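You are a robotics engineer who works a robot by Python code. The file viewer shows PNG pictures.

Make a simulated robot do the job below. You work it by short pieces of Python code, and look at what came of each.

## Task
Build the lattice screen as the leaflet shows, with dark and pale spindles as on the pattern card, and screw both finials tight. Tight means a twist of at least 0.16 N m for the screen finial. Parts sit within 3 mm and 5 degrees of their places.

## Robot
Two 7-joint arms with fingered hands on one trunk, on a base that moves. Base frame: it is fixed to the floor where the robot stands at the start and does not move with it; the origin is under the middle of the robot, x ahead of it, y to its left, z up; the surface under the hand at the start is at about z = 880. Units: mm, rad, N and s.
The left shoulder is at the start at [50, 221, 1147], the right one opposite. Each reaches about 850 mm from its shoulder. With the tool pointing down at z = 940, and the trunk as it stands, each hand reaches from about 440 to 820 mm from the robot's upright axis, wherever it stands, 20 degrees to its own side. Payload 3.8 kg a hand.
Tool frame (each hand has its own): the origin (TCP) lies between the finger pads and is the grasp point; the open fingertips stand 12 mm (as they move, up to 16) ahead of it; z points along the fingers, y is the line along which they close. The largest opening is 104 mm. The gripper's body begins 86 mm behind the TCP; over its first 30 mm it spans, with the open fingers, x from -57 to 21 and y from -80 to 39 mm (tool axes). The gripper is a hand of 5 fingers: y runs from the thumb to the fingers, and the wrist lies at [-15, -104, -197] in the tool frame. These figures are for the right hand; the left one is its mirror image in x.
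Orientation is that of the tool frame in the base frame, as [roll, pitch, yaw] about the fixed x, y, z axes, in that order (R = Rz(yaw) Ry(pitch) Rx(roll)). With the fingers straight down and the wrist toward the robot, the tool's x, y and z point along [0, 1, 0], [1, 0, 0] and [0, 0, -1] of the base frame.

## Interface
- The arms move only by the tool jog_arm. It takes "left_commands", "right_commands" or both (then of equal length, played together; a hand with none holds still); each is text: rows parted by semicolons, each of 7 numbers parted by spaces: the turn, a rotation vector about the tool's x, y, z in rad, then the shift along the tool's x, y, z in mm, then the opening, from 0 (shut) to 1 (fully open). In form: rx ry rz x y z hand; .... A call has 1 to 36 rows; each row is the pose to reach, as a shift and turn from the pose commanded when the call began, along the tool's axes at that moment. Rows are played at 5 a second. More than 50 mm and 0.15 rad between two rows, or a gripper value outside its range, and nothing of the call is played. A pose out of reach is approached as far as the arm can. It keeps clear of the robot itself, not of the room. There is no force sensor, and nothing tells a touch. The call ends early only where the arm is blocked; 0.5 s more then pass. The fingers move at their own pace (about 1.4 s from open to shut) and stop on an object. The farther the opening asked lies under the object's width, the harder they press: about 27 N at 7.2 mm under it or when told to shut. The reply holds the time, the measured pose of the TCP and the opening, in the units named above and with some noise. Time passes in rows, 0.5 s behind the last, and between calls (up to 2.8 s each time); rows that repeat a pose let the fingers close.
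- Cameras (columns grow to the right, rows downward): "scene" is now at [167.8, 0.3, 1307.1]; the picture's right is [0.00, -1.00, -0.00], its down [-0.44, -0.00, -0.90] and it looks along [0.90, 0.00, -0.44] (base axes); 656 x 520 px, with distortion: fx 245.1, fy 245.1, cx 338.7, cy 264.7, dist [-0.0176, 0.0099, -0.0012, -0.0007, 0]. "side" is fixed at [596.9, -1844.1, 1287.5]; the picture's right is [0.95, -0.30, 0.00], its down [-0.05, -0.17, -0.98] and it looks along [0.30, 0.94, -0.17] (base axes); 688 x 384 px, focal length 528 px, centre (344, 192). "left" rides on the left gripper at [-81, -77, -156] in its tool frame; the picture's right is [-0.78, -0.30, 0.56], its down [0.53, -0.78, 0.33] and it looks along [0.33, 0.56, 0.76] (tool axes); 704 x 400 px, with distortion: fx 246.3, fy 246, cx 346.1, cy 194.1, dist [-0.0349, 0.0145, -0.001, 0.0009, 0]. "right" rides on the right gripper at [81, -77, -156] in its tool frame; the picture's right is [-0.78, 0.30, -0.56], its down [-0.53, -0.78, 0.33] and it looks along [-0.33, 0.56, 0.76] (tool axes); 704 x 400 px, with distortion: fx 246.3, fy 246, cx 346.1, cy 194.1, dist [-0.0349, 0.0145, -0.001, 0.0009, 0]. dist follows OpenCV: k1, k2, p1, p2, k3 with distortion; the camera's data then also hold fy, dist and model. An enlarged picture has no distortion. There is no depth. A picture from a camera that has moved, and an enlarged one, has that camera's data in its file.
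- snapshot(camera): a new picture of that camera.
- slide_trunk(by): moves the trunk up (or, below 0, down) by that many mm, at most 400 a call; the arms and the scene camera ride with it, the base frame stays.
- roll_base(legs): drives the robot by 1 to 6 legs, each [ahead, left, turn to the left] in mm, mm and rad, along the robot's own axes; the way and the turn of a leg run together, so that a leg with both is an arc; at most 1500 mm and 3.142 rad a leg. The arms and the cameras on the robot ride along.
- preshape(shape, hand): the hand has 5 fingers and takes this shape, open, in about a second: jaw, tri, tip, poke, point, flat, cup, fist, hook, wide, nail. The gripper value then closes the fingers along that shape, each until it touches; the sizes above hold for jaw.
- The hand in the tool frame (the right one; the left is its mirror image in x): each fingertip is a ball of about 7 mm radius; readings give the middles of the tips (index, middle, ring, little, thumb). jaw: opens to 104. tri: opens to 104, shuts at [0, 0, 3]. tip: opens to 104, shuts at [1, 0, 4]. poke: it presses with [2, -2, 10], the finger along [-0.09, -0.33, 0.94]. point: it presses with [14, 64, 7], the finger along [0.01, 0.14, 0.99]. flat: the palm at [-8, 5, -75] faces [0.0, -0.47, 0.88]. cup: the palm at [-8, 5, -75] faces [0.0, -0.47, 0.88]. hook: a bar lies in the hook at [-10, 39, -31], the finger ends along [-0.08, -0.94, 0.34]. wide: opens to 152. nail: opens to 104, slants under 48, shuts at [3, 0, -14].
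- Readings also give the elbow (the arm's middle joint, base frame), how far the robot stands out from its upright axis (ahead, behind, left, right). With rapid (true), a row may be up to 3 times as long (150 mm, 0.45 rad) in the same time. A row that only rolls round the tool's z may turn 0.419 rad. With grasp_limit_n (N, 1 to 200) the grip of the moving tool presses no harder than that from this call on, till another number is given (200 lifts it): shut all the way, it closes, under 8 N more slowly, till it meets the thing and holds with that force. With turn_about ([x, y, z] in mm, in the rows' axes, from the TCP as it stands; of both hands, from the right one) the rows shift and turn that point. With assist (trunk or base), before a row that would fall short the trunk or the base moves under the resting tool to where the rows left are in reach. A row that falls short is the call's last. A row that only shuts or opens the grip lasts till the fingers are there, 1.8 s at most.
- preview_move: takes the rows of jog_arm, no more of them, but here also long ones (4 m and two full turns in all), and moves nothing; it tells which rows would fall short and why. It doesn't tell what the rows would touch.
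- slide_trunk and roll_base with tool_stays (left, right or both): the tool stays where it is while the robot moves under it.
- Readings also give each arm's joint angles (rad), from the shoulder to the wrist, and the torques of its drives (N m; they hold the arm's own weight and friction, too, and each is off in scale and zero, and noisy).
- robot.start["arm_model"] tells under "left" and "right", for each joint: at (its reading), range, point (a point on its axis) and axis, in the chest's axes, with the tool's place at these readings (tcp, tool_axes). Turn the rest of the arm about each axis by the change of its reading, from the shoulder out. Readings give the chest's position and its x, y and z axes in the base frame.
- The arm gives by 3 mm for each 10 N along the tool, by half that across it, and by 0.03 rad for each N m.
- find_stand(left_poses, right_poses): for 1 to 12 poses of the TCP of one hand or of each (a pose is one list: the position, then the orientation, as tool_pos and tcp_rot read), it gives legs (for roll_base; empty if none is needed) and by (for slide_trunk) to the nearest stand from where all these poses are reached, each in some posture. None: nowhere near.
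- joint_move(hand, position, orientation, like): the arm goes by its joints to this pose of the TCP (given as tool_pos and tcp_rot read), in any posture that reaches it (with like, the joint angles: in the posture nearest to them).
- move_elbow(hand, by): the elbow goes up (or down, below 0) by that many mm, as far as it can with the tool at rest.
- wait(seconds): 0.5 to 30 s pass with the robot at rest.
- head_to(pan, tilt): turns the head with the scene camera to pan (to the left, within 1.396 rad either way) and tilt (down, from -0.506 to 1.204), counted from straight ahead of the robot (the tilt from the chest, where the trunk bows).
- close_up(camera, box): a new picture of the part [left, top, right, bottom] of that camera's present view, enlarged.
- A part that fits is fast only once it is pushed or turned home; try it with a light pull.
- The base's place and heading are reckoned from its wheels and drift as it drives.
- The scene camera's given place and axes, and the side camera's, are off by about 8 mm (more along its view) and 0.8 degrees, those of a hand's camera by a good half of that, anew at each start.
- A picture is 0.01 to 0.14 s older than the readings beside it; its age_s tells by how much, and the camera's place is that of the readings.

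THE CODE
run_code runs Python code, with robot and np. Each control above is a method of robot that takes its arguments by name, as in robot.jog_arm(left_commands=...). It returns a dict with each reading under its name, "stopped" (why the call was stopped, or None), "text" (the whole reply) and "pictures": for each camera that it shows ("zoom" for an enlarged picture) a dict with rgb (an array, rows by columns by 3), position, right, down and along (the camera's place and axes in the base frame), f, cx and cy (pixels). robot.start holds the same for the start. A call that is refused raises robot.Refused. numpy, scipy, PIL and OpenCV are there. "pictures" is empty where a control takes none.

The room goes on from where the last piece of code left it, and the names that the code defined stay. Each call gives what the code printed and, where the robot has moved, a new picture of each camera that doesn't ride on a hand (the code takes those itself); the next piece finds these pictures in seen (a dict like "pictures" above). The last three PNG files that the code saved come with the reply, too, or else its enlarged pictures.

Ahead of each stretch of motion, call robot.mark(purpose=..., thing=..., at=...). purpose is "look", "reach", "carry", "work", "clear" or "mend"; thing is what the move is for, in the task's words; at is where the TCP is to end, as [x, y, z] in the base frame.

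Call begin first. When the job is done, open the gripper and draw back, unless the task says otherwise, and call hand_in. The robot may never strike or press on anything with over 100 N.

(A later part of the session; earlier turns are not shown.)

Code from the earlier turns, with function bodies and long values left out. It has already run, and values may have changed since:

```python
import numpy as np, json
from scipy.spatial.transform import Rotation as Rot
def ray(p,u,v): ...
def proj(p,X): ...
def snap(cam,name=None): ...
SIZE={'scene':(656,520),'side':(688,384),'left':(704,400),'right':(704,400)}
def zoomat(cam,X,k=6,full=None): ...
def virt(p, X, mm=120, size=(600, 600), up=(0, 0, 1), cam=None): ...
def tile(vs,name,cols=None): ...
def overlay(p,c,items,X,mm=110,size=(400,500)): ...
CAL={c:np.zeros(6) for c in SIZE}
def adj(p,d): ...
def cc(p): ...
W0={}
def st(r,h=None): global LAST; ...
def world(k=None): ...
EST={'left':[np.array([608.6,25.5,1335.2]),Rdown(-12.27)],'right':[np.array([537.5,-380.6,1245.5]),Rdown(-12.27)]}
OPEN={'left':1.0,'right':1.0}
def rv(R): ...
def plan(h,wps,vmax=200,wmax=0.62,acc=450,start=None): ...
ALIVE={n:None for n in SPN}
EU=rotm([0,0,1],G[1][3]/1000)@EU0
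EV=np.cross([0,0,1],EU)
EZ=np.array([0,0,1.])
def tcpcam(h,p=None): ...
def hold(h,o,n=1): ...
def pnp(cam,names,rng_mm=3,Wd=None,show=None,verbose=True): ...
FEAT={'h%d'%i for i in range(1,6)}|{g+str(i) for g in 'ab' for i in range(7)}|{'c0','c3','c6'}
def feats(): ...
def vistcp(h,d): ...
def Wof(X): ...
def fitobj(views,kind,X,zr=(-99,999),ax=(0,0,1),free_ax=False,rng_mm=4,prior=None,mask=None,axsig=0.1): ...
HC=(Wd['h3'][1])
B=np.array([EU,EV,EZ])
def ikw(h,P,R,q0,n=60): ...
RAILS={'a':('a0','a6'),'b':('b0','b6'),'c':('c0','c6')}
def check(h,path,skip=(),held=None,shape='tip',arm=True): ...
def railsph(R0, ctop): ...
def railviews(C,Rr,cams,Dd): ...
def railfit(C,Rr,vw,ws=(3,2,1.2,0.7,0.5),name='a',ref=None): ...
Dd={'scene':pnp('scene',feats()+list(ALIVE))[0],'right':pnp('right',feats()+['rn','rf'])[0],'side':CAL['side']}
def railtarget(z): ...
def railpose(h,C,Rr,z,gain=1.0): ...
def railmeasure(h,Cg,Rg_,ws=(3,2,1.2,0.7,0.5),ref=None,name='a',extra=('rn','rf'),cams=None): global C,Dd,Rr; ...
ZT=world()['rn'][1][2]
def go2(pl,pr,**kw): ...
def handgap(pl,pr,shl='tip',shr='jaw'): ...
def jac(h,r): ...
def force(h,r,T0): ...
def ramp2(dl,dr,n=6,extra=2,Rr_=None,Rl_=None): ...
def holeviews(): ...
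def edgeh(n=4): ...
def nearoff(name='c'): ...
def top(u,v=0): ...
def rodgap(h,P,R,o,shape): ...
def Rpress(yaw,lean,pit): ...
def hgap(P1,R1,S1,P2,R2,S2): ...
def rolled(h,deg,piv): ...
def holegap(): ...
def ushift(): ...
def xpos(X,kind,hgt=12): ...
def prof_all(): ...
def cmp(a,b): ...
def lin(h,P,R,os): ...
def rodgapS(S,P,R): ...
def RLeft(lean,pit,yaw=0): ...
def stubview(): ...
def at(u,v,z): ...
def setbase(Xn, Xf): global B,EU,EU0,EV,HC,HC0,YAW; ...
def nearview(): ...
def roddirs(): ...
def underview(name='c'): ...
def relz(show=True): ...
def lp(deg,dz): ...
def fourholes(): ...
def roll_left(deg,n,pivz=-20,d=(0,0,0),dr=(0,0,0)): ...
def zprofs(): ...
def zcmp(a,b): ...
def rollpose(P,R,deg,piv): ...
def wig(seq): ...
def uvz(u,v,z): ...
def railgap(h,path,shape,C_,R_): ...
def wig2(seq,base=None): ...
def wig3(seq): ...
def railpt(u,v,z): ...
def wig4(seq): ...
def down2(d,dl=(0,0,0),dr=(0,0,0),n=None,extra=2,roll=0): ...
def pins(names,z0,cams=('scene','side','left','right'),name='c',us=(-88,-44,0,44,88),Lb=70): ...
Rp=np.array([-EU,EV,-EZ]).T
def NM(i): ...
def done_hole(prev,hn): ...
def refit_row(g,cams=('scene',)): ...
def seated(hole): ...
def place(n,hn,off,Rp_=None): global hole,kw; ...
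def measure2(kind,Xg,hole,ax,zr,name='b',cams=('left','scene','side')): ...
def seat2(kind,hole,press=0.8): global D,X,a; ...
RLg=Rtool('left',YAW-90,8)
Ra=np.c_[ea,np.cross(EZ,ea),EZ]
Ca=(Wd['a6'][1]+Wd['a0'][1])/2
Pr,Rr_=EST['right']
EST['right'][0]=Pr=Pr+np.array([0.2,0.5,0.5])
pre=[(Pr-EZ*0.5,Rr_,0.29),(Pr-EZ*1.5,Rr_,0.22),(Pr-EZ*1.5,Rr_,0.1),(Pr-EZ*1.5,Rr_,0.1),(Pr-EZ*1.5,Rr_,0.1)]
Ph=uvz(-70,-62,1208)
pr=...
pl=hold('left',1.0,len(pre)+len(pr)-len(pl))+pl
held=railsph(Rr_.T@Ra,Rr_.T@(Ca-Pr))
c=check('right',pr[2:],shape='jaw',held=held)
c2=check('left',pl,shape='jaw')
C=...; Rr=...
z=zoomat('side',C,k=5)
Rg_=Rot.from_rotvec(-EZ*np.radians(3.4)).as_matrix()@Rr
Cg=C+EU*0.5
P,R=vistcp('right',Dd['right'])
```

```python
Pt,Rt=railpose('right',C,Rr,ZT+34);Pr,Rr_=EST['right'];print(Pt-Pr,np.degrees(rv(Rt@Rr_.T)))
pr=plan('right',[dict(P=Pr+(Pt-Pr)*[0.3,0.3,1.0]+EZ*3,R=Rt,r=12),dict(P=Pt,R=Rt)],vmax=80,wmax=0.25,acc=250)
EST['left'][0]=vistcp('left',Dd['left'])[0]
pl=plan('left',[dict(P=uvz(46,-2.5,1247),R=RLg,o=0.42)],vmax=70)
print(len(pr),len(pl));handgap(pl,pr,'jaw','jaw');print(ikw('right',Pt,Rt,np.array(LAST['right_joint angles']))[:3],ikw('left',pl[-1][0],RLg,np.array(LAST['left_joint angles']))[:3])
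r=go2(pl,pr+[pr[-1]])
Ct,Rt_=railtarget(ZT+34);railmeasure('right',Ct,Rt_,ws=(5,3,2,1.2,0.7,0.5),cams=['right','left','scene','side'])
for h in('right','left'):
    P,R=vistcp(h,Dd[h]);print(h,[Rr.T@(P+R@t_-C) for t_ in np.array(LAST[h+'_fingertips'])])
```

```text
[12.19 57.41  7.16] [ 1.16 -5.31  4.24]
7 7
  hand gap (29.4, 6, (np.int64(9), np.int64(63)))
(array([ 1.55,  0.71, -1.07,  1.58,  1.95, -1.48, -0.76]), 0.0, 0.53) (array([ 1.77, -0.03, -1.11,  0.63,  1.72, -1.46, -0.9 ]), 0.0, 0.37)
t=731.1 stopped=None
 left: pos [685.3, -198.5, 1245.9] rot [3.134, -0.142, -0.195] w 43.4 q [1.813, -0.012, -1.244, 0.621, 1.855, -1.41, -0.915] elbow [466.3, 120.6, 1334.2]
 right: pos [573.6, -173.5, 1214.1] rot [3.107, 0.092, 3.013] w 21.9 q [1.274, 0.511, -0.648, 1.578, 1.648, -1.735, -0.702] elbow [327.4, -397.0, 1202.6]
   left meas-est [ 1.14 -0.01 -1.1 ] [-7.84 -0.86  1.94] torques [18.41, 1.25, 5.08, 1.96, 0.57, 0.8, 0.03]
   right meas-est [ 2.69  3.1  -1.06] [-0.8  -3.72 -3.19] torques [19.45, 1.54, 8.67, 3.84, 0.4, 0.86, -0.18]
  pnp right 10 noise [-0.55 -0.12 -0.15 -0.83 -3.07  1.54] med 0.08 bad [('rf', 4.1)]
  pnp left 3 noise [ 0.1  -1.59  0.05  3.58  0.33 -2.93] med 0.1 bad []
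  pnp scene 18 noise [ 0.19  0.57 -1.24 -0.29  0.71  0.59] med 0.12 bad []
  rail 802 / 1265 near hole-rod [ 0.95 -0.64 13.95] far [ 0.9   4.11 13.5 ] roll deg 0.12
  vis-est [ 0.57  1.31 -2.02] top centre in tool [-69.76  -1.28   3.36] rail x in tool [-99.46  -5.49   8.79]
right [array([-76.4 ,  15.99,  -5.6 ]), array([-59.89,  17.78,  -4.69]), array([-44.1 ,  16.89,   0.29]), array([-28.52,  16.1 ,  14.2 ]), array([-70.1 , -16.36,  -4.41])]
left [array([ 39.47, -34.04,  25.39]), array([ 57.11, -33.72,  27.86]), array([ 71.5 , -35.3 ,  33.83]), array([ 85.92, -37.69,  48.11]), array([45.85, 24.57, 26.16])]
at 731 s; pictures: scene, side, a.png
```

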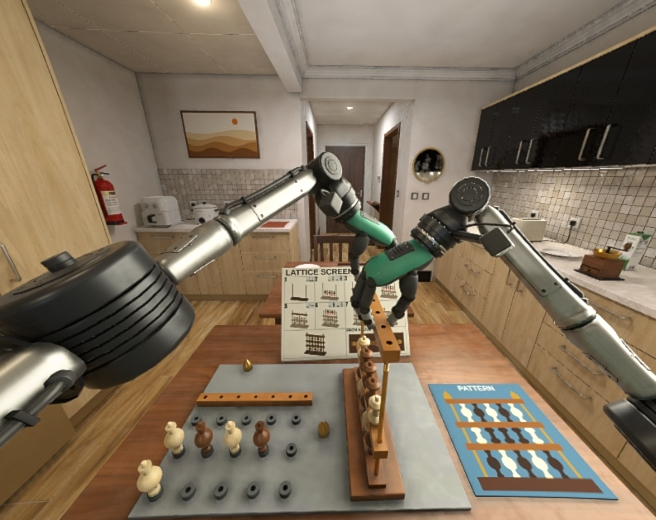

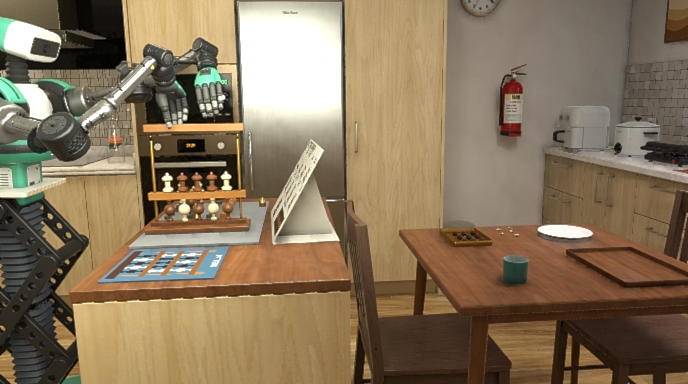

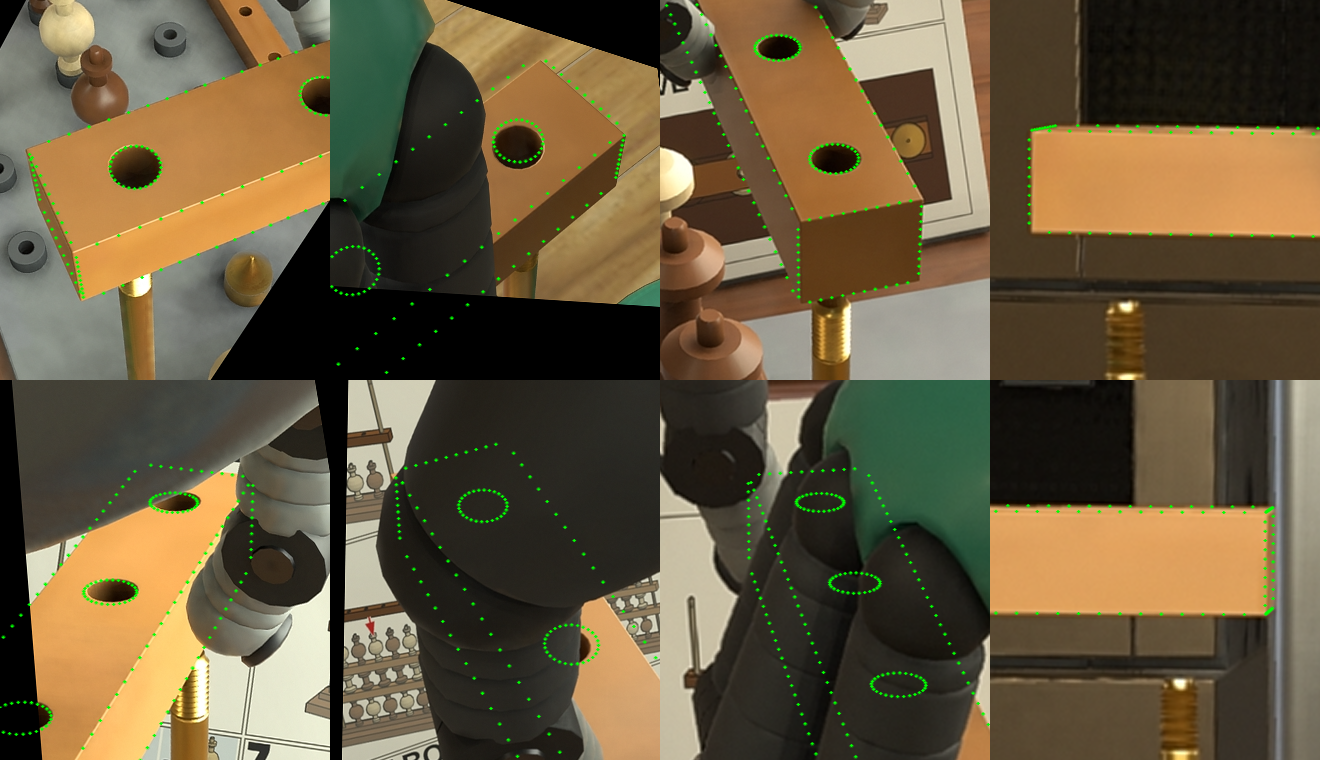

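```python
Pl,Rl_=EST['left']
pl=plan('left',[dict(P=Pl-EZ*36.5+EV*0.3,o=0.38)],vmax=70);pl+=[(pl[-1][0],Rl_,o) for o in(0.28,0.2,0.1,0.1,0.1)]
r=go2(pl,hold('right',0.1,len(pl)));FREE_T=np.array(r['right_joint torques']);LT0=np.array(r['left_joint torques']);print(r['right_fingertips'],r['left_fingertips'])
def rm(Cg,Rg_,ws=(3,2,1.2,0.7,0.5),ref=None,cams=('right','scene','side')):
    global C,Rr,Dd
    Dd={c:(CAL['side']+SIDE0 if c=='side' else pnp(c,feats()+list(ALIVE))[0]) for c in cams}
    C,Rr=railfit(Cg,Rg_,railviews(Cg,Rg_,list(cams),Dd),ws=ws,ref=ref)
    for h in('left','right'):
        P,R=vistcp(h,Dd[h]) if h in Dd else tcpcam(h);T=np.array(LAST[h+'_fingertips']);print('  ',h,'tips in rail',[Rr.T@(P+R@t_-C) for t_ in T[[0,4]]])
SIDE0=np.r_[0,0,0,-0.5,-0.5,-0.1]
rm(C,Rot.from_rotvec(-EZ*np.radians(0.8)).as_matrix()@Rr)
def rodpos(n,zs,cams=('right','scene','side'),name='b'):
    X0=world()[n][1];rows=[];rhs=[];ims=[]
    for cam in cams:
        full=snap(cam);cf=adj(full,Dd[cam])
        for z_ in zs:
            Xs=np.r_[X0[:2],z_];q=proj(cf,Xs);Wp,Hp=SIZE[cam]
            if (Xs-cf['position'])@cf['along']<30 or not(5<q[0]<Wp-5 and 5<q[1]<Hp-5): continue
            o,dv=ray(full,*q);z=zoomat(cam,o+300*dv,k=6,full=full);c=adj(z,Dd[cam]);nrm_=np.cross(EZ,Xs-c['position']);nrm_/=np.linalg.norm(nrm_)
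            Xf,af,inf=fitobj([(z,c)],'shaft',Xs,zr=(-12,12),rng_mm=0,prior=lambda x:np.array([(x[2]-z_),(x[:3]-Xs)@np.cross(nrm_,EZ)]))
            good=inf['inl']>0.8*inf['n'] and inf['n']>15;print('  ',n,cam,z_,inf['inl'],inf['n'],'n',(B@nrm_)[:2],round(float((Xf-Xs)@nrm_),2),good)
            ims.append(overlay(z,c,[('shaft',Xf,(0,0,1))],Xs,50,(200,260)))
            if good: rows.append((B@nrm_)[:2]);rhs.append((Xf-Xs)@nrm_)
    d=np.linalg.lstsq(np.vstack(rows+[[0.1,0],[0,0.1]]),np.r_[rhs,0,0],rcond=None)[0];print(n,'shift u,v',d);tile(ims,name);return X0+EU*d[0]+EV*d[1]
Xn=rodpos('rn',(1150,1110),name='b');Xf=rodpos('rf',(1150,1110),name='c')
```

```text
t=733.7 stopped=None
 left: pos [685.9, -198.9, 1209.9] rot [3.134, -0.14, -0.197] w 22.2 q [1.773, 0.056, -1.353, 0.742, 1.925, -1.316, -0.902] elbow [476.2, 138.4, 1315.5]
 right: pos [574.0, -175.7, 1214.4] rot [3.107, 0.092, 3.012] w 22.0 q [1.283, 0.522, -0.663, 1.58, 1.66, -1.723, -0.7] elbow [326.6, -401.3, 1202.0]
   left meas-est [ 1.68 -0.7  -0.6 ] [-7.45  1.11 -0.05] torques [19.51, -0.76, 6.08, 1.27, 0.85, 0.74, 0.14]
   right meas-est [ 3.09  0.9  -0.76] [-0.8  -3.72 -4.19] torques [20.4, -0.91, 8.5, 3.6, 0.49, 1.14, -0.32]
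[[4.8, 19.5, 2.9], [-10.4, 18.7, 3.2], [-27.9, 17.3, -0.2], [-43.5, 16.8, -12.7], [2.5, -14.3, 2.7]] [[-6.0, 16.7, 3.1], [10.8, 19.1, 3.5], [27.2, 19.8, -0.4], [41.8, 16.5, -12.8], [-0.2, -14.8, 2.3]]
  pnp right 14 noise [-0.7  -0.32  0.23 -0.93 -2.25  1.51] med 0.12 bad []
  pnp scene 18 noise [-0.04  0.55 -1.13 -0.34  0.64  0.55] med 0.12 bad []
  rail 487 / 854 near hole-rod [ 0.22  0.83 14.11] far [ 0.17 -3.72 11.38] roll deg -2.37
   left tips in rail [array([ 43.01, -17.16, -11.26]), array([48.09, 14.35, -8.5 ])]
   right tips in rail [array([-75.38,  16.37,  -4.9 ]), array([-70.14, -17.04,  -6.96])]
   rn right 1150 51 51 n [-0.94  0.33] 0.42 True
   rn right 1110 48 48 n [-0.94  0.33] 0.31 True
   rn scene 1150 75 75 n [0.27 0.96] 0.05 True
   rn scene 1110 74 74 n [0.27 0.96] 0.18 True
   rn side 1150 41 75 n [-0.97 -0.25] 0.14 False
   rn side 1110 72 74 n [-0.97 -0.25] -0.06 True
rn shift u,v [-0.21  0.24]
   rf right 1150 10 21 n [-0.29  0.96] -0.86 False
   rf right 1110 66 66 n [-0.29  0.96] 0.17 True
   rf scene 1150 4 20 n [0.15 0.99] 1.5 False
   rf scene 1110 8 30 n [0.15 0.99] 1.65 False
   rf side 1150 37 74 n [-1.  -0.1] 0.28 False
   rf side 1110 69 74 n [-1.  -0.1] 0.51 True
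rf shift u,v [-0.51  0.02]
at 734 s; pictures: scene, side, a.png, b.png, c.png
```

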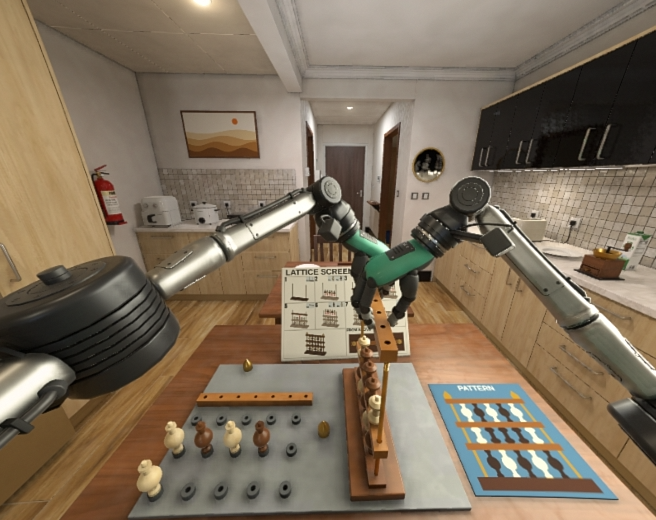

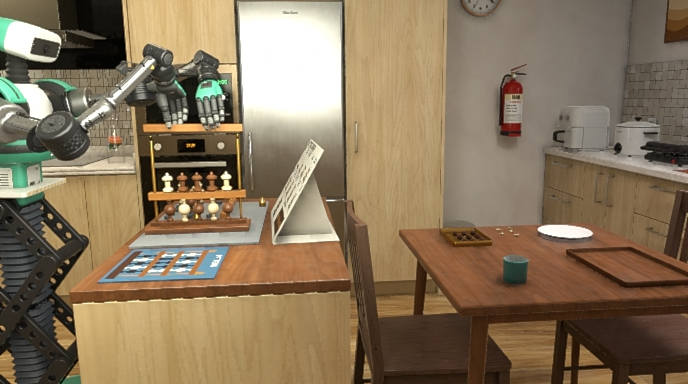

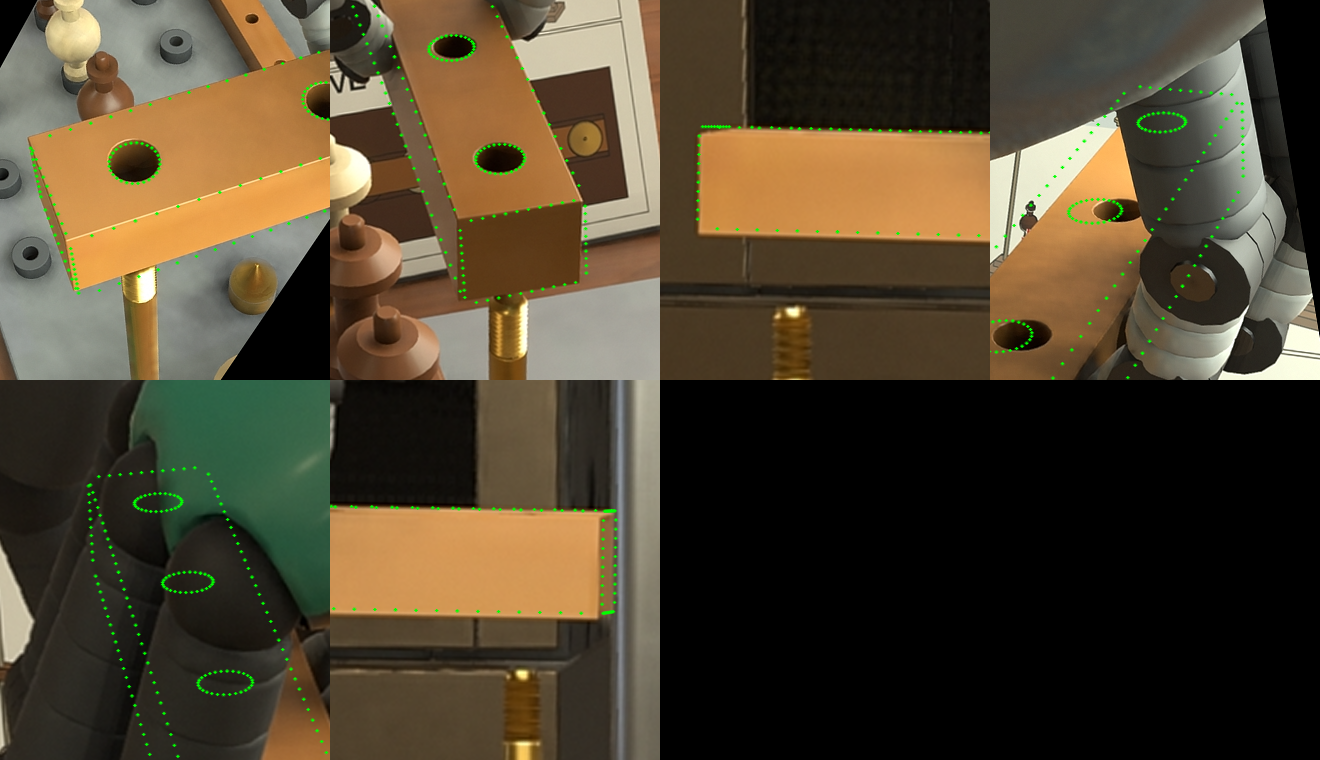

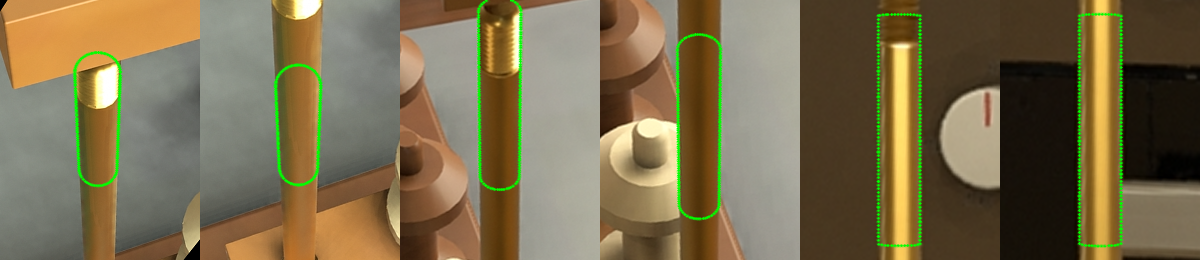

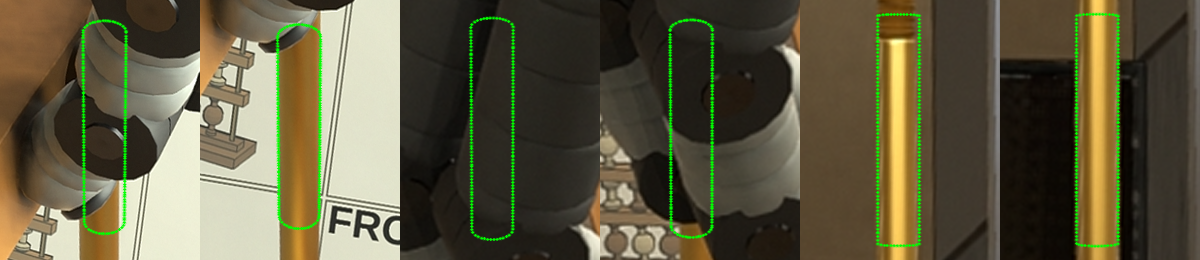

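```python
import io,contextlib,re
for n_,X_ in(('rn',Xn),('rf',Xf)): W0[n_]=('rod',Wof(X_))
def rms(Cg,Rg_,ref=None,cams=('right','scene','side'),yaws=(-0.9,0,0.9),rolls=(0,),piv=-100,ws=(3,2,1.2,0.7,0.5)):
    global C,Rr,Dd
    Dd={c:(CAL['side']+SIDE0 if c=='side' else pnp(c,feats()+list(ALIVE))[0]) for c in cams};vw=railviews(Cg,Rg_,list(cams),Dd);best=None
    for y in yaws:
        for ro in rolls:
            Q=Rot.from_rotvec(EZ*np.radians(y)).as_matrix()@Rot.from_rotvec(EU*np.radians(ro)).as_matrix();pv=Cg+Rg_@[piv,0,-5];buf=io.StringIO()
            with contextlib.redirect_stdout(buf): C_,R_=railfit(pv+Q@(Cg-pv),Q@Rg_,vw,ws=ws,ref=ref)
            k=int(re.search(r'rail (\d+)',buf.getvalue()).group(1))
            if best is None or k>best[0]: best=(k,C_,R_)
    C,Rr=railfit(best[1],best[2],vw,ws=(1.0,0.6,0.5),ref=ref)
    for h in('left','right'):
        P,R=vistcp(h,Dd[h]) if h in Dd else tcpcam(h);T=np.array(LAST[h+'_fingertips']);print('  ',h,'tips in rail',[Rr.T@(P+R@t_-C) for t_ in T[[0,4]]])
rms(C,Rr,yaws=(-1.6,-0.8),rolls=(0,2.5),cams=('right','left','scene','side'))
```

```text
pnp right 14 noise [-0.7  -0.32  0.23 -0.92 -2.25  1.51] med 0.12 bad []
  pnp left 3 noise [ 0.16 -0.92 -0.33  1.36  0.91 -1.8 ] med 0.13 bad []
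  pnp scene 18 noise [-0.04  0.55 -1.13 -0.34  0.64  0.56] med 0.12 bad []
  rail 719 / 1245 near hole-rod [ 0.43  1.7  14.43] far [ 0.55 -7.32 11.05] roll deg 0.11
   left tips in rail [array([ 42.24, -15.42, -10.14]), array([46.74, 16.28, -8.8 ])]
   right tips in rail [array([-75.7 ,  16.86,  -5.81]), array([-69.84, -16.5 ,  -6.4 ])]
at 734 s; pictures: a.png
```

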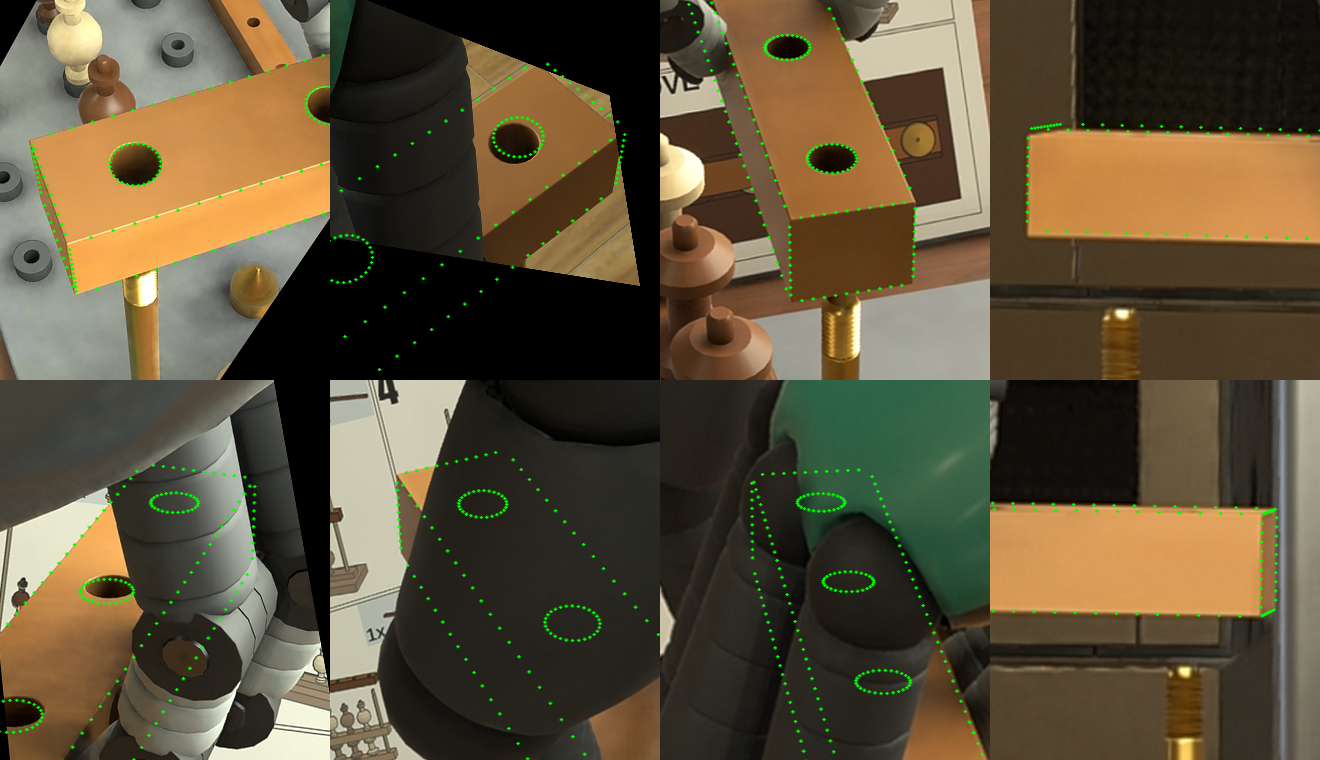

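```python
def align2(zb,gain=1.0,n=5,extra=2,first=0.6):
    Ct,Rt=railtarget(zb+20);w=rv(Rt@Rr.T)*gain;out=[]
    for h in('left','right'):
        P,R=EST[h];Q=Rot.from_rotvec(w).as_matrix();C1=np.r_[(C+(Ct-C)*gain)[:2],Ct[2]];P1=C1+Q@(P-C);p=[]
        for i in range(1,n+1):
            f=i/n;g=min(1,f/first);s=f*f*(3-2*f)*0.5+f*0.5;Pm=C+(C1-C)*[g,g,s]+Rot.from_rotvec(w*g).as_matrix()@(P-C)
            p.append((Pm,Rot.from_rotvec(w*g).as_matrix()@R,OPEN[h]))
        out.append(p+[p[-1]]*extra)
    r=go2(*out);force('right',r,FREE_T);force('left',r,LT0);return Ct,Rt
Ct,Rt=align2(ZT+4.5)
rms(Ct,Rt,yaws=(-0.7,0,0.7),piv=-50)
```

```text
t=735.2 stopped=None
 left: pos [686.3, -194.0, 1201.3] rot [3.138, -0.156, -0.16] w 21.8 q [1.759, 0.115, -1.368, 0.848, 1.895, -1.267, -0.833] elbow [481.7, 155.2, 1317.1]
 right: pos [572.7, -174.6, 1205.4] rot [3.108, 0.098, 3.046] w 22.0 q [1.265, 0.525, -0.665, 1.585, 1.663, -1.723, -0.74] elbow [322.9, -399.2, 1199.7]
   left meas-est [ 1.93 -0.33 -1.56] [-1.66 -3.05  2.21] torques [18.61, -0.57, 6.75, 1.89, 1.03, 0.48, 0.14]
   right meas-est [ 2.37  1.46 -0.61] [ 2.31  2.9  -5.54] torques [20.06, 0.9, 8.85, 3.26, 0.15, 1.23, -0.28]
right F u,v,z 0.9 -3.1 -0.3
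left F u,v,z -1.9 0.7 -0.4
  pnp right 14 noise [-1.45 -0.99  0.33  0.3  -3.28  0.04] med 0.16 bad []
  pnp scene 18 noise [ 0.06  0.52 -1.15 -0.4   0.67  0.6 ] med 0.12 bad []
  rail 641 / 1073 near hole-rod [-0.17 -0.9   5.67] far [ 0.13 -0.36  6.15] roll deg -0.32
   left tips in rail [array([ 41.68, -13.97, -10.43]), array([46.24, 17.7 , -8.78])]
   right tips in rail [array([-76.7 ,  16.3 ,  -5.71]), array([-69.47, -16.42,  -6.48])]
at 735 s; pictures: scene, side, a.png
```

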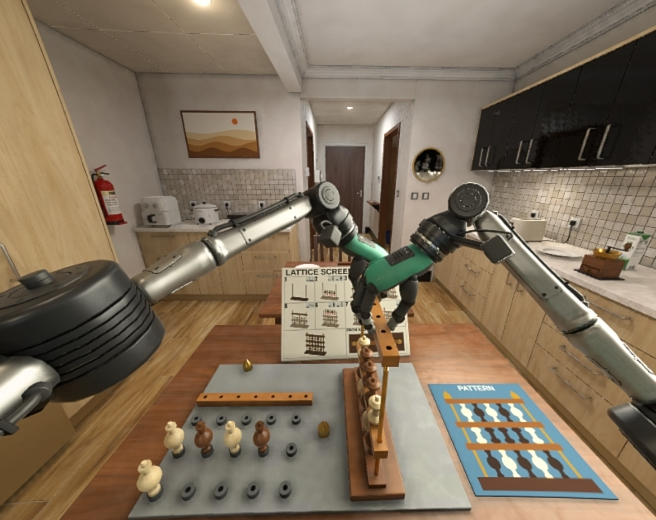

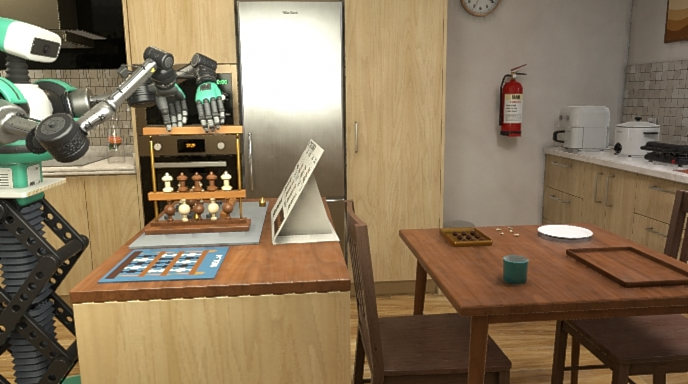

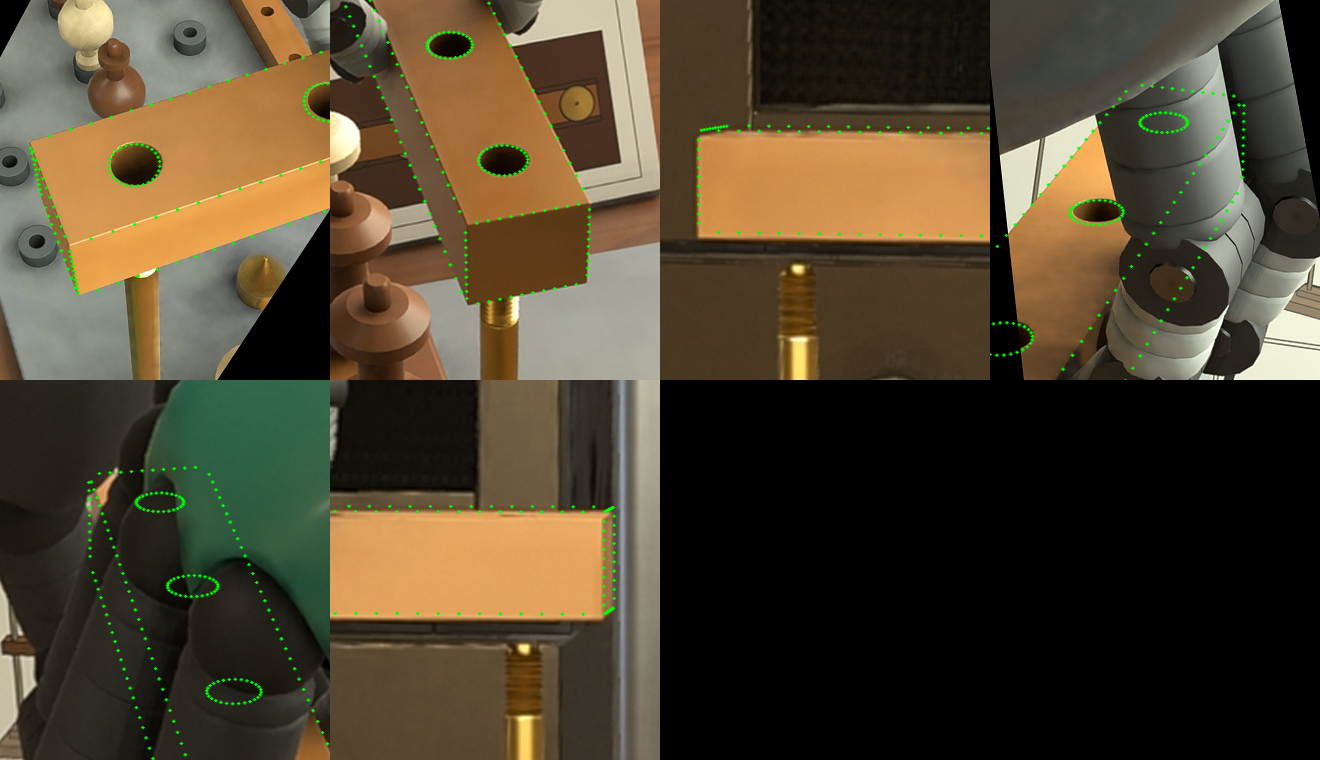

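```python
SIDE0=np.r_[0,0,0,-0.1,-0.5,-0.1]
r=down2(12,dl=(0,0.4,0),dr=(0,0.7,0),n=5)
rms(C-EZ*12,Rr,yaws=(-0.4,0.4),piv=-50)
```

```text
t=736.7 stopped=None
 left: pos [686.1, -193.4, 1189.3] rot [3.138, -0.157, -0.161] w 21.7 q [1.735, 0.133, -1.372, 0.885, 1.881, -1.246, -0.826] elbow [481.8, 156.9, 1309.1]
 right: pos [571.5, -173.7, 1194.6] rot [3.108, 0.097, 3.044] w 22.0 q [1.236, 0.534, -0.668, 1.604, 1.653, -1.707, -0.745] elbow [321.9, -401.2, 1193.2]
   left meas-est [ 1.65 -0.13 -1.56] [-1.82 -4.03  1.21] torques [18.64, -0.53, 6.98, 1.72, 1.04, 0.55, 0.16]
   right meas-est [1.04 1.67 0.59] [ 2.4   3.89 -7.55] torques [19.91, -0.08, 8.69, 3.21, 0.28, 1.25, -0.3]
right F u,v,z 1.1 -1.2 -0.7
left F u,v,z -1.5 0.6 -0.1
  pnp right 14 noise [-1.38 -1.66 -0.59  2.17 -3.03 -0.13] med 0.19 bad []
  pnp scene 18 noise [-0.04  0.53 -1.15 -0.36  0.67  0.56] med 0.13 bad []
  rail 771 / 1100 near hole-rod [-0.77 -0.43 -6.43] far [-0.46 -0.12 -7.59] roll deg -0.17
   left tips in rail [array([ 42.09, -14.1 ,  -9.49]), array([45.72, 18.05, -7.61])]
   right tips in rail [array([-75.3 ,  16.18,  -6.28]), array([-68.58, -16.15,  -5.39])]
at 737 s; pictures: scene, side, a.png
```

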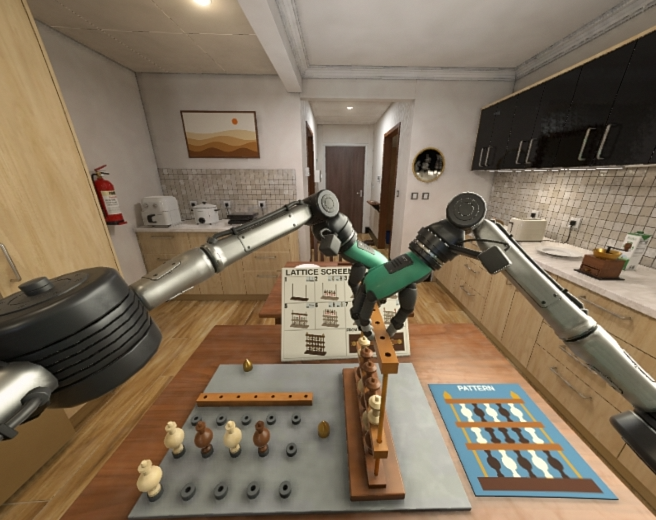

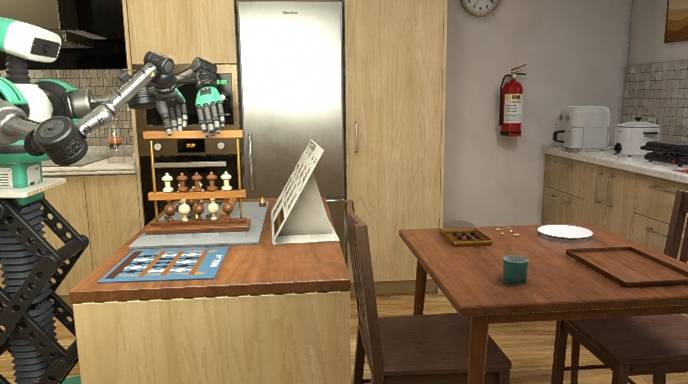

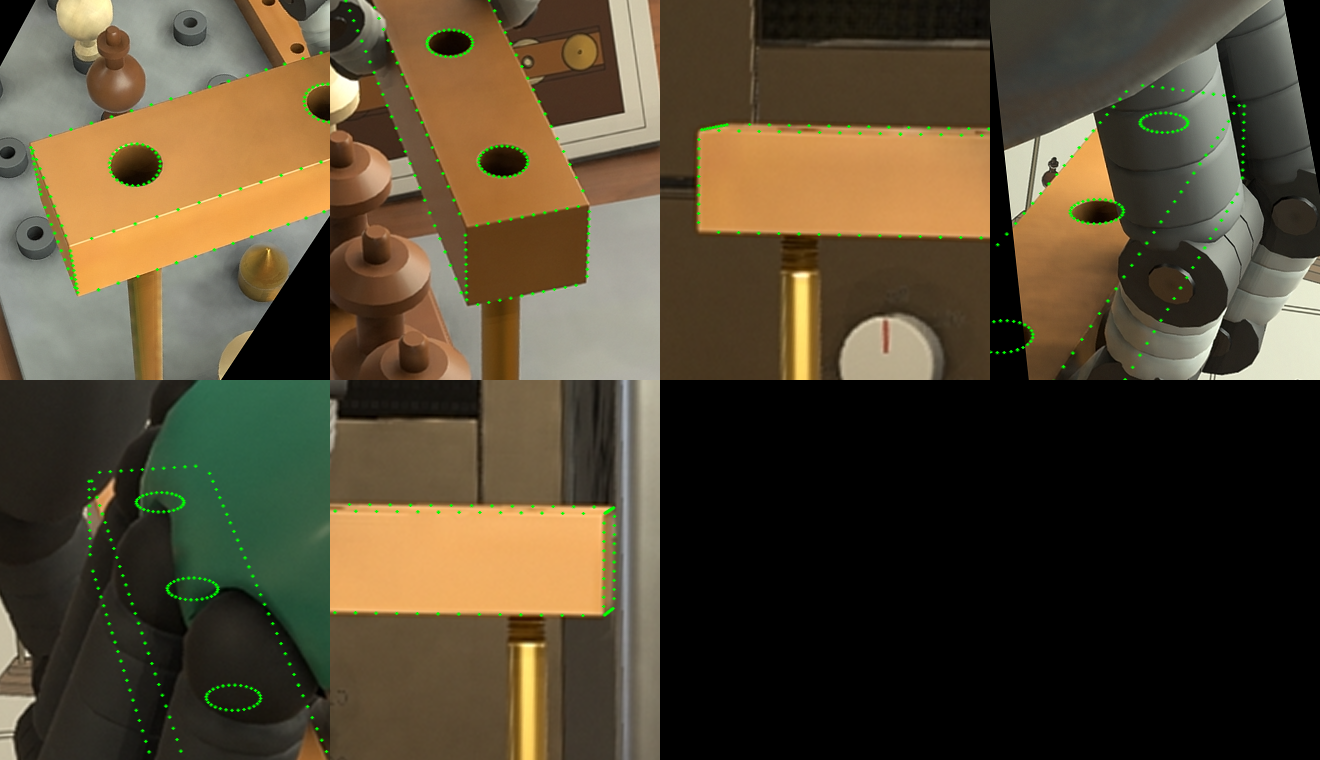

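```python
r=down2(12,dl=(0.6,0,0.3),dr=(0.6,0.3,0),n=4)
rms(C-EZ*12,Rr,yaws=(0,),piv=-50)
```

```text
t=738.0 stopped=None
 left: pos [686.7, -194.9, 1178.6] rot [3.134, -0.156, -0.163] w 21.2 q [1.714, 0.133, -1.374, 0.887, 1.873, -1.232, -0.833] elbow [484.2, 158.6, 1303.1]
 right: pos [572.3, -174.3, 1181.1] rot [3.109, 0.098, 3.042] w 22.0 q [1.208, 0.543, -0.672, 1.62, 1.639, -1.688, -0.757] elbow [318.7, -402.9, 1185.6]
   left meas-est [ 1.66 -1.51 -0.56] [-5.57 -2.41 -1.41] torques [19.14, -0.98, 7.29, 1.44, 0.87, 1.17, 0.12]
   right meas-est [ 1.19  0.9  -0.91] [ 1.32  2.99 -9.64] torques [19.5, -0.8, 7.95, 4.41, 0.78, 1.06, -0.27]
right F u,v,z -2.6 -0.3 -1.1
left F u,v,z 1.1 -1.5 0.3
  pnp right 15 noise [-1.61 -1.   -0.21 -1.47 -3.35 -1.27] med 0.15 bad []
  pnp scene 18 noise [ 0.02  0.52 -1.21 -0.4   0.66  0.57] med 0.12 bad []
  rail 677 / 1053 near hole-rod [  0.48   0.35 -19.6 ] far [  0.78  -0.47 -18.35] roll deg 0.1
   left tips in rail [array([ 41.88, -15.18,  -8.78]), array([45.41, 17.  , -7.07])]
   right tips in rail [array([-75.64,  16.11,  -5.52]), array([-67.94, -17.8 ,  -4.77])]
at 738 s; pictures: scene, side, a.png
```

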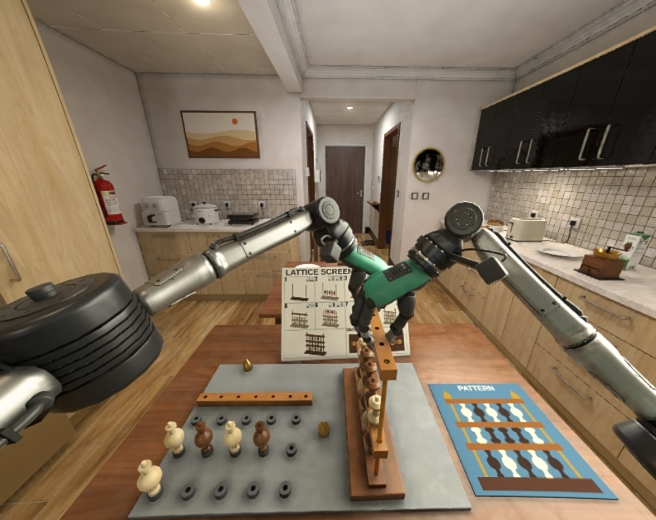

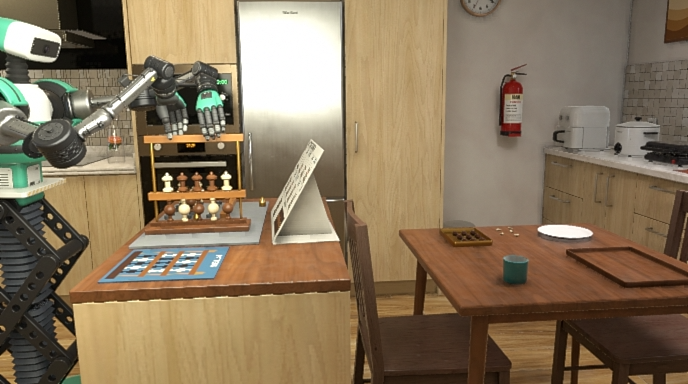

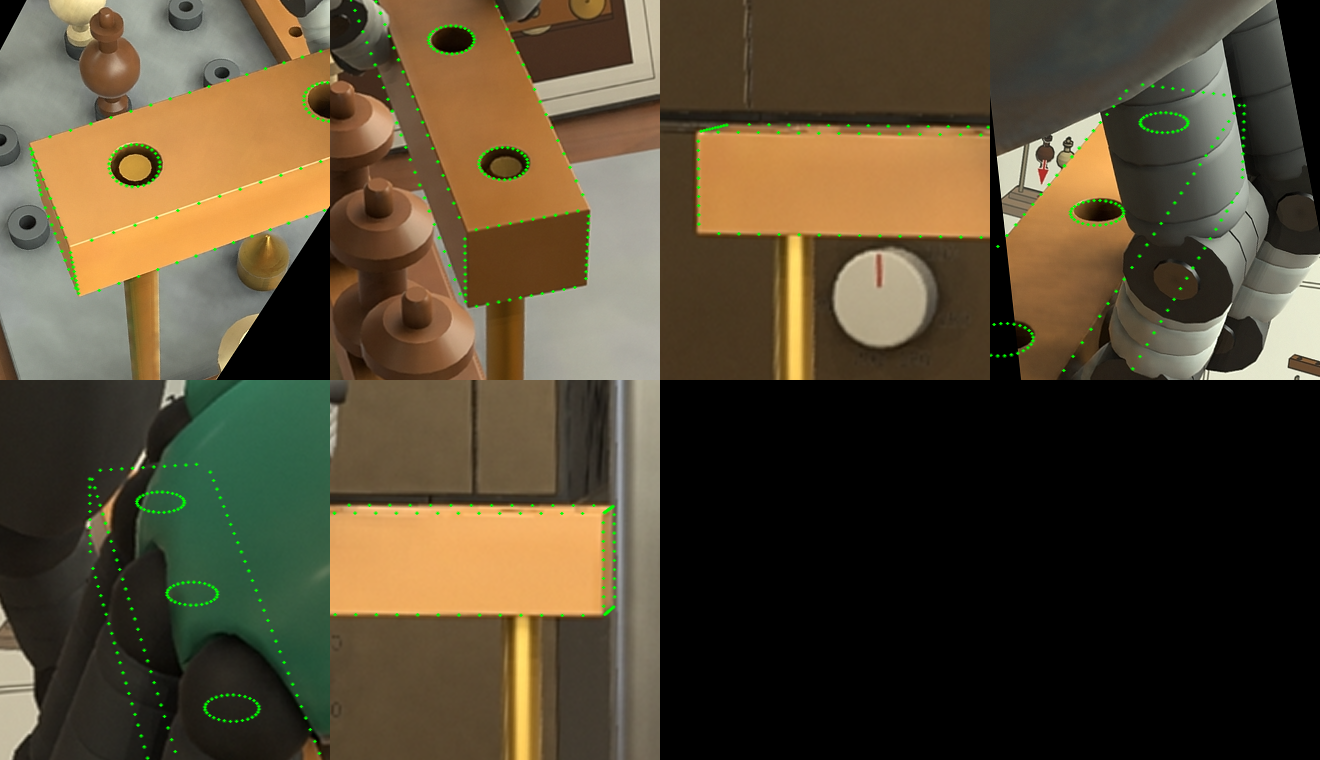

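```python
r=down2(35,dl=(-0.3,0.3,-0.3),dr=(-0.3,-0.2,0),n=7,extra=1)
rms(C-EZ*35,Rr,yaws=(0,),piv=-50,ref=HC[2]+140,ws=(4,3,2,1.2,0.7,0.5))
```

```text
t=739.8 stopped=None
 left: pos [686.8, -193.6, 1143.4] rot [3.135, -0.156, -0.162] w 21.4 q [1.653, 0.159, -1.382, 0.944, 1.838, -1.18, -0.829] elbow [489.0, 165.7, 1283.7]
 right: pos [571.6, -174.7, 1147.7] rot [3.109, 0.098, 3.044] w 22.0 q [1.127, 0.567, -0.682, 1.653, 1.611, -1.639, -0.796] elbow [304.9, -408.2, 1166.8]
   left meas-est [ 1.99 -0.56 -0.46] [-4.59 -2.57 -0.25] torques [18.77, -0.9, 7.47, 2.37, 1.08, 0.69, 0.18]
   right meas-est [0.82 0.63 0.69] [ 1.32  2.99 -7.64] torques [18.97, 1.49, 8.9, 4.06, 0.22, 1.14, -0.31]
right F u,v,z -1.8 -4.4 -1.0
left F u,v,z -2.3 0.0 0.7
  pnp right 14 noise [-1.37 -1.45 -0.11  1.04 -3.77 -0.26] med 0.16 bad []
  pnp scene 18 noise [-0.08  0.52 -1.21 -0.46  0.61  0.54] med 0.12 bad []
  rail 725 / 1001 near hole-rod [ 0.37 -0.79 67.2 ] far [ 0.64 -0.74 71.58] roll deg -0.01
   left tips in rail [array([ 41.7 , -14.51, -10.01]), array([45.32, 17.66, -8.29])]
   right tips in rail [array([-75.5 ,  16.35,  -5.82]), array([-67.89, -16.03,  -6.49])]
at 740 s; pictures: scene, side, a.png
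```

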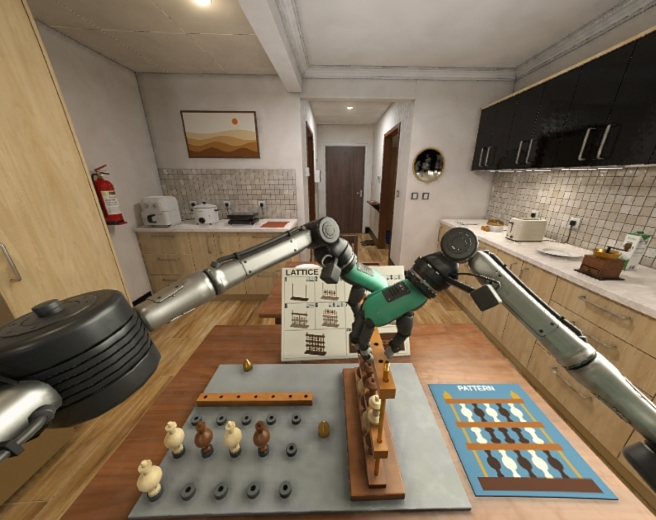

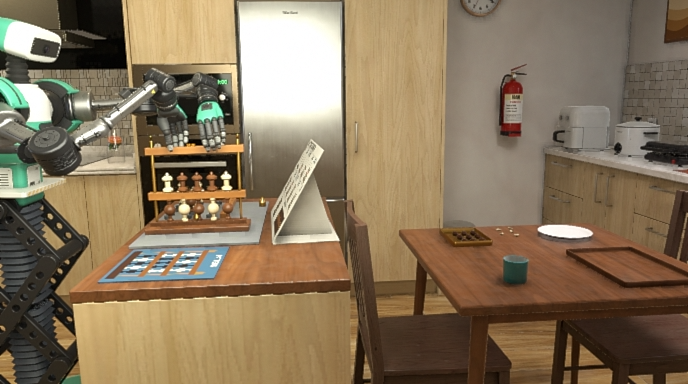

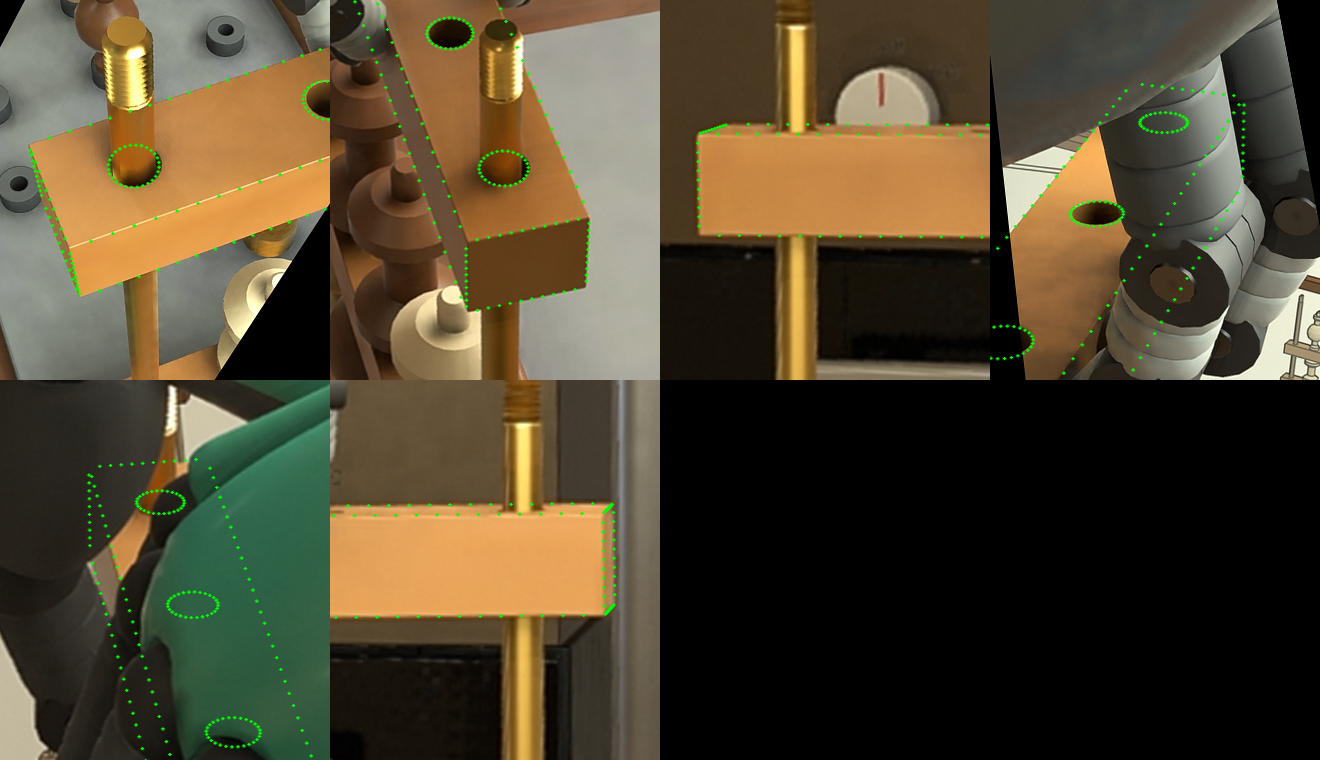

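```python
def rstep(d,ref,**k):
    # lower by d, correcting tilt and centring from the last fit
    Wd=world();e=[B@(C+Rr@np.array([128*s,0,-10])-Wd[n][1]) for s,n in((-1,'rn'),(1,'rf'))];out=[];zc=(e[0][2]+e[1][2])/2
    for h in('left','right'):
        u=(EST[h][0]-C)@EU;f=(u+128)/256;x=e[0]*(1-f)+e[1]*f;out.append((-0.6*x[0],-0.7*x[1],-0.8*(x[2]-zc)))
    r=down2(d,dl=out[0],dr=out[1],**k);rms(C-EZ*d,B.T,yaws=(0,),piv=-50,ref=ref,ws=(5,3,2,1.2,0.7,0.5));return abs(Rr[2,0]*256)
t_=rstep(28,HC[2]+140,n=6,extra=1)
if t_<6: t_=rstep(C[2]-20-HC[2]-140-13,HC[2]+140,n=6,extra=1)
```

```text
t=741.6 stopped=None
 left: pos [685.1, -194.3, 1113.3] rot [3.137, -0.156, -0.163] w 21.0 q [1.599, 0.173, -1.389, 0.972, 1.81, -1.14, -0.834] elbow [489.9, 170.9, 1266.5]
 right: pos [571.8, -174.1, 1119.8] rot [3.109, 0.098, 3.044] w 21.9 q [1.07, 0.581, -0.693, 1.672, 1.587, -1.6, -0.824] elbow [294.4, -409.6, 1153.8]
   left meas-est [ 0.42 -1.82 -1.93] [-2.64 -2.89 -0.94] torques [18.51, -1.42, 7.43, 2.49, 1.07, 0.69, 0.18]
   right meas-est [ 1.07  0.67 -0.16] [ 1.32  2.99 -7.64] torques [19.51, 0.35, 9.12, 4.31, 0.42, 1.32, -0.35]
right F u,v,z -1.7 -2.3 0.2
left F u,v,z -2.2 -0.8 0.3
  pnp right 13 noise [-0.59 -1.27  0.36  0.41 -2.88  0.72] med 0.17 bad []
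  pnp scene 18 noise [ 0.06  0.52 -1.19 -0.42  0.65  0.5 ] med 0.12 bad []
  rail 709 / 985 near hole-rod [-0.55 -0.65 41.77] far [-0.27 -0.58 38.84] roll deg -0.17
   left tips in rail [array([ 42.05, -14.81, -10.39]), array([45.67, 17.34, -8.47])]
   right tips in rail [array([-77.79,  16.66,  -5.63]), array([-67.6 , -16.56,  -6.05])]
t=743.2 stopped=None
 left: pos [688.0, -193.7, 1087.6] rot [3.136, -0.156, -0.164] w 21.0 q [1.553, 0.18, -1.396, 0.983, 1.789, -1.107, -0.848] elbow [488.6, 171.6, 1255.5]
 right: pos [572.9, -174.8, 1090.6] rot [3.109, 0.1, 3.042] w 22.3 q [1.014, 0.592, -0.707, 1.681, 1.559, -1.557, -0.857] elbow [288.2, -409.9, 1143.0]
   left meas-est [ 3.09 -1.59 -0.75] [-3.62 -2.72 -2.1 ] torques [18.67, -2.16, 7.59, 2.28, 1.03, 0.63, 0.16]
   right meas-est [ 1.87 -0.4  -1.42] [ 1.13  1.   -9.64] torques [18.71, 0.06, 8.83, 4.31, 0.39, 1.32, -0.31]
right F u,v,z -1.9 -1.6 -0.9
left F u,v,z -1.5 -2.0 0.3
  pnp right 12 noise [-0.95 -0.76 -0.66  0.07 -4.1   0.73] med 0.18 bad []
  pnp scene 18 noise [ 0.01  0.52 -1.08 -0.4   0.59  0.54] med 0.12 bad []
  rail 738 / 1010 near hole-rod [-0.19  0.17 13.33] far [ 0.12  0.49 14.16] roll deg -0.23
   left tips in rail [array([ 42.85, -14.23, -10.26]), array([45.76, 19.08, -7.13])]
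   right tips in rail [array([-77.79,  17.01,  -5.98]), array([-67.68, -16.23,  -6.6 ])]
at 743 s; pictures: scene, side, a.png
```

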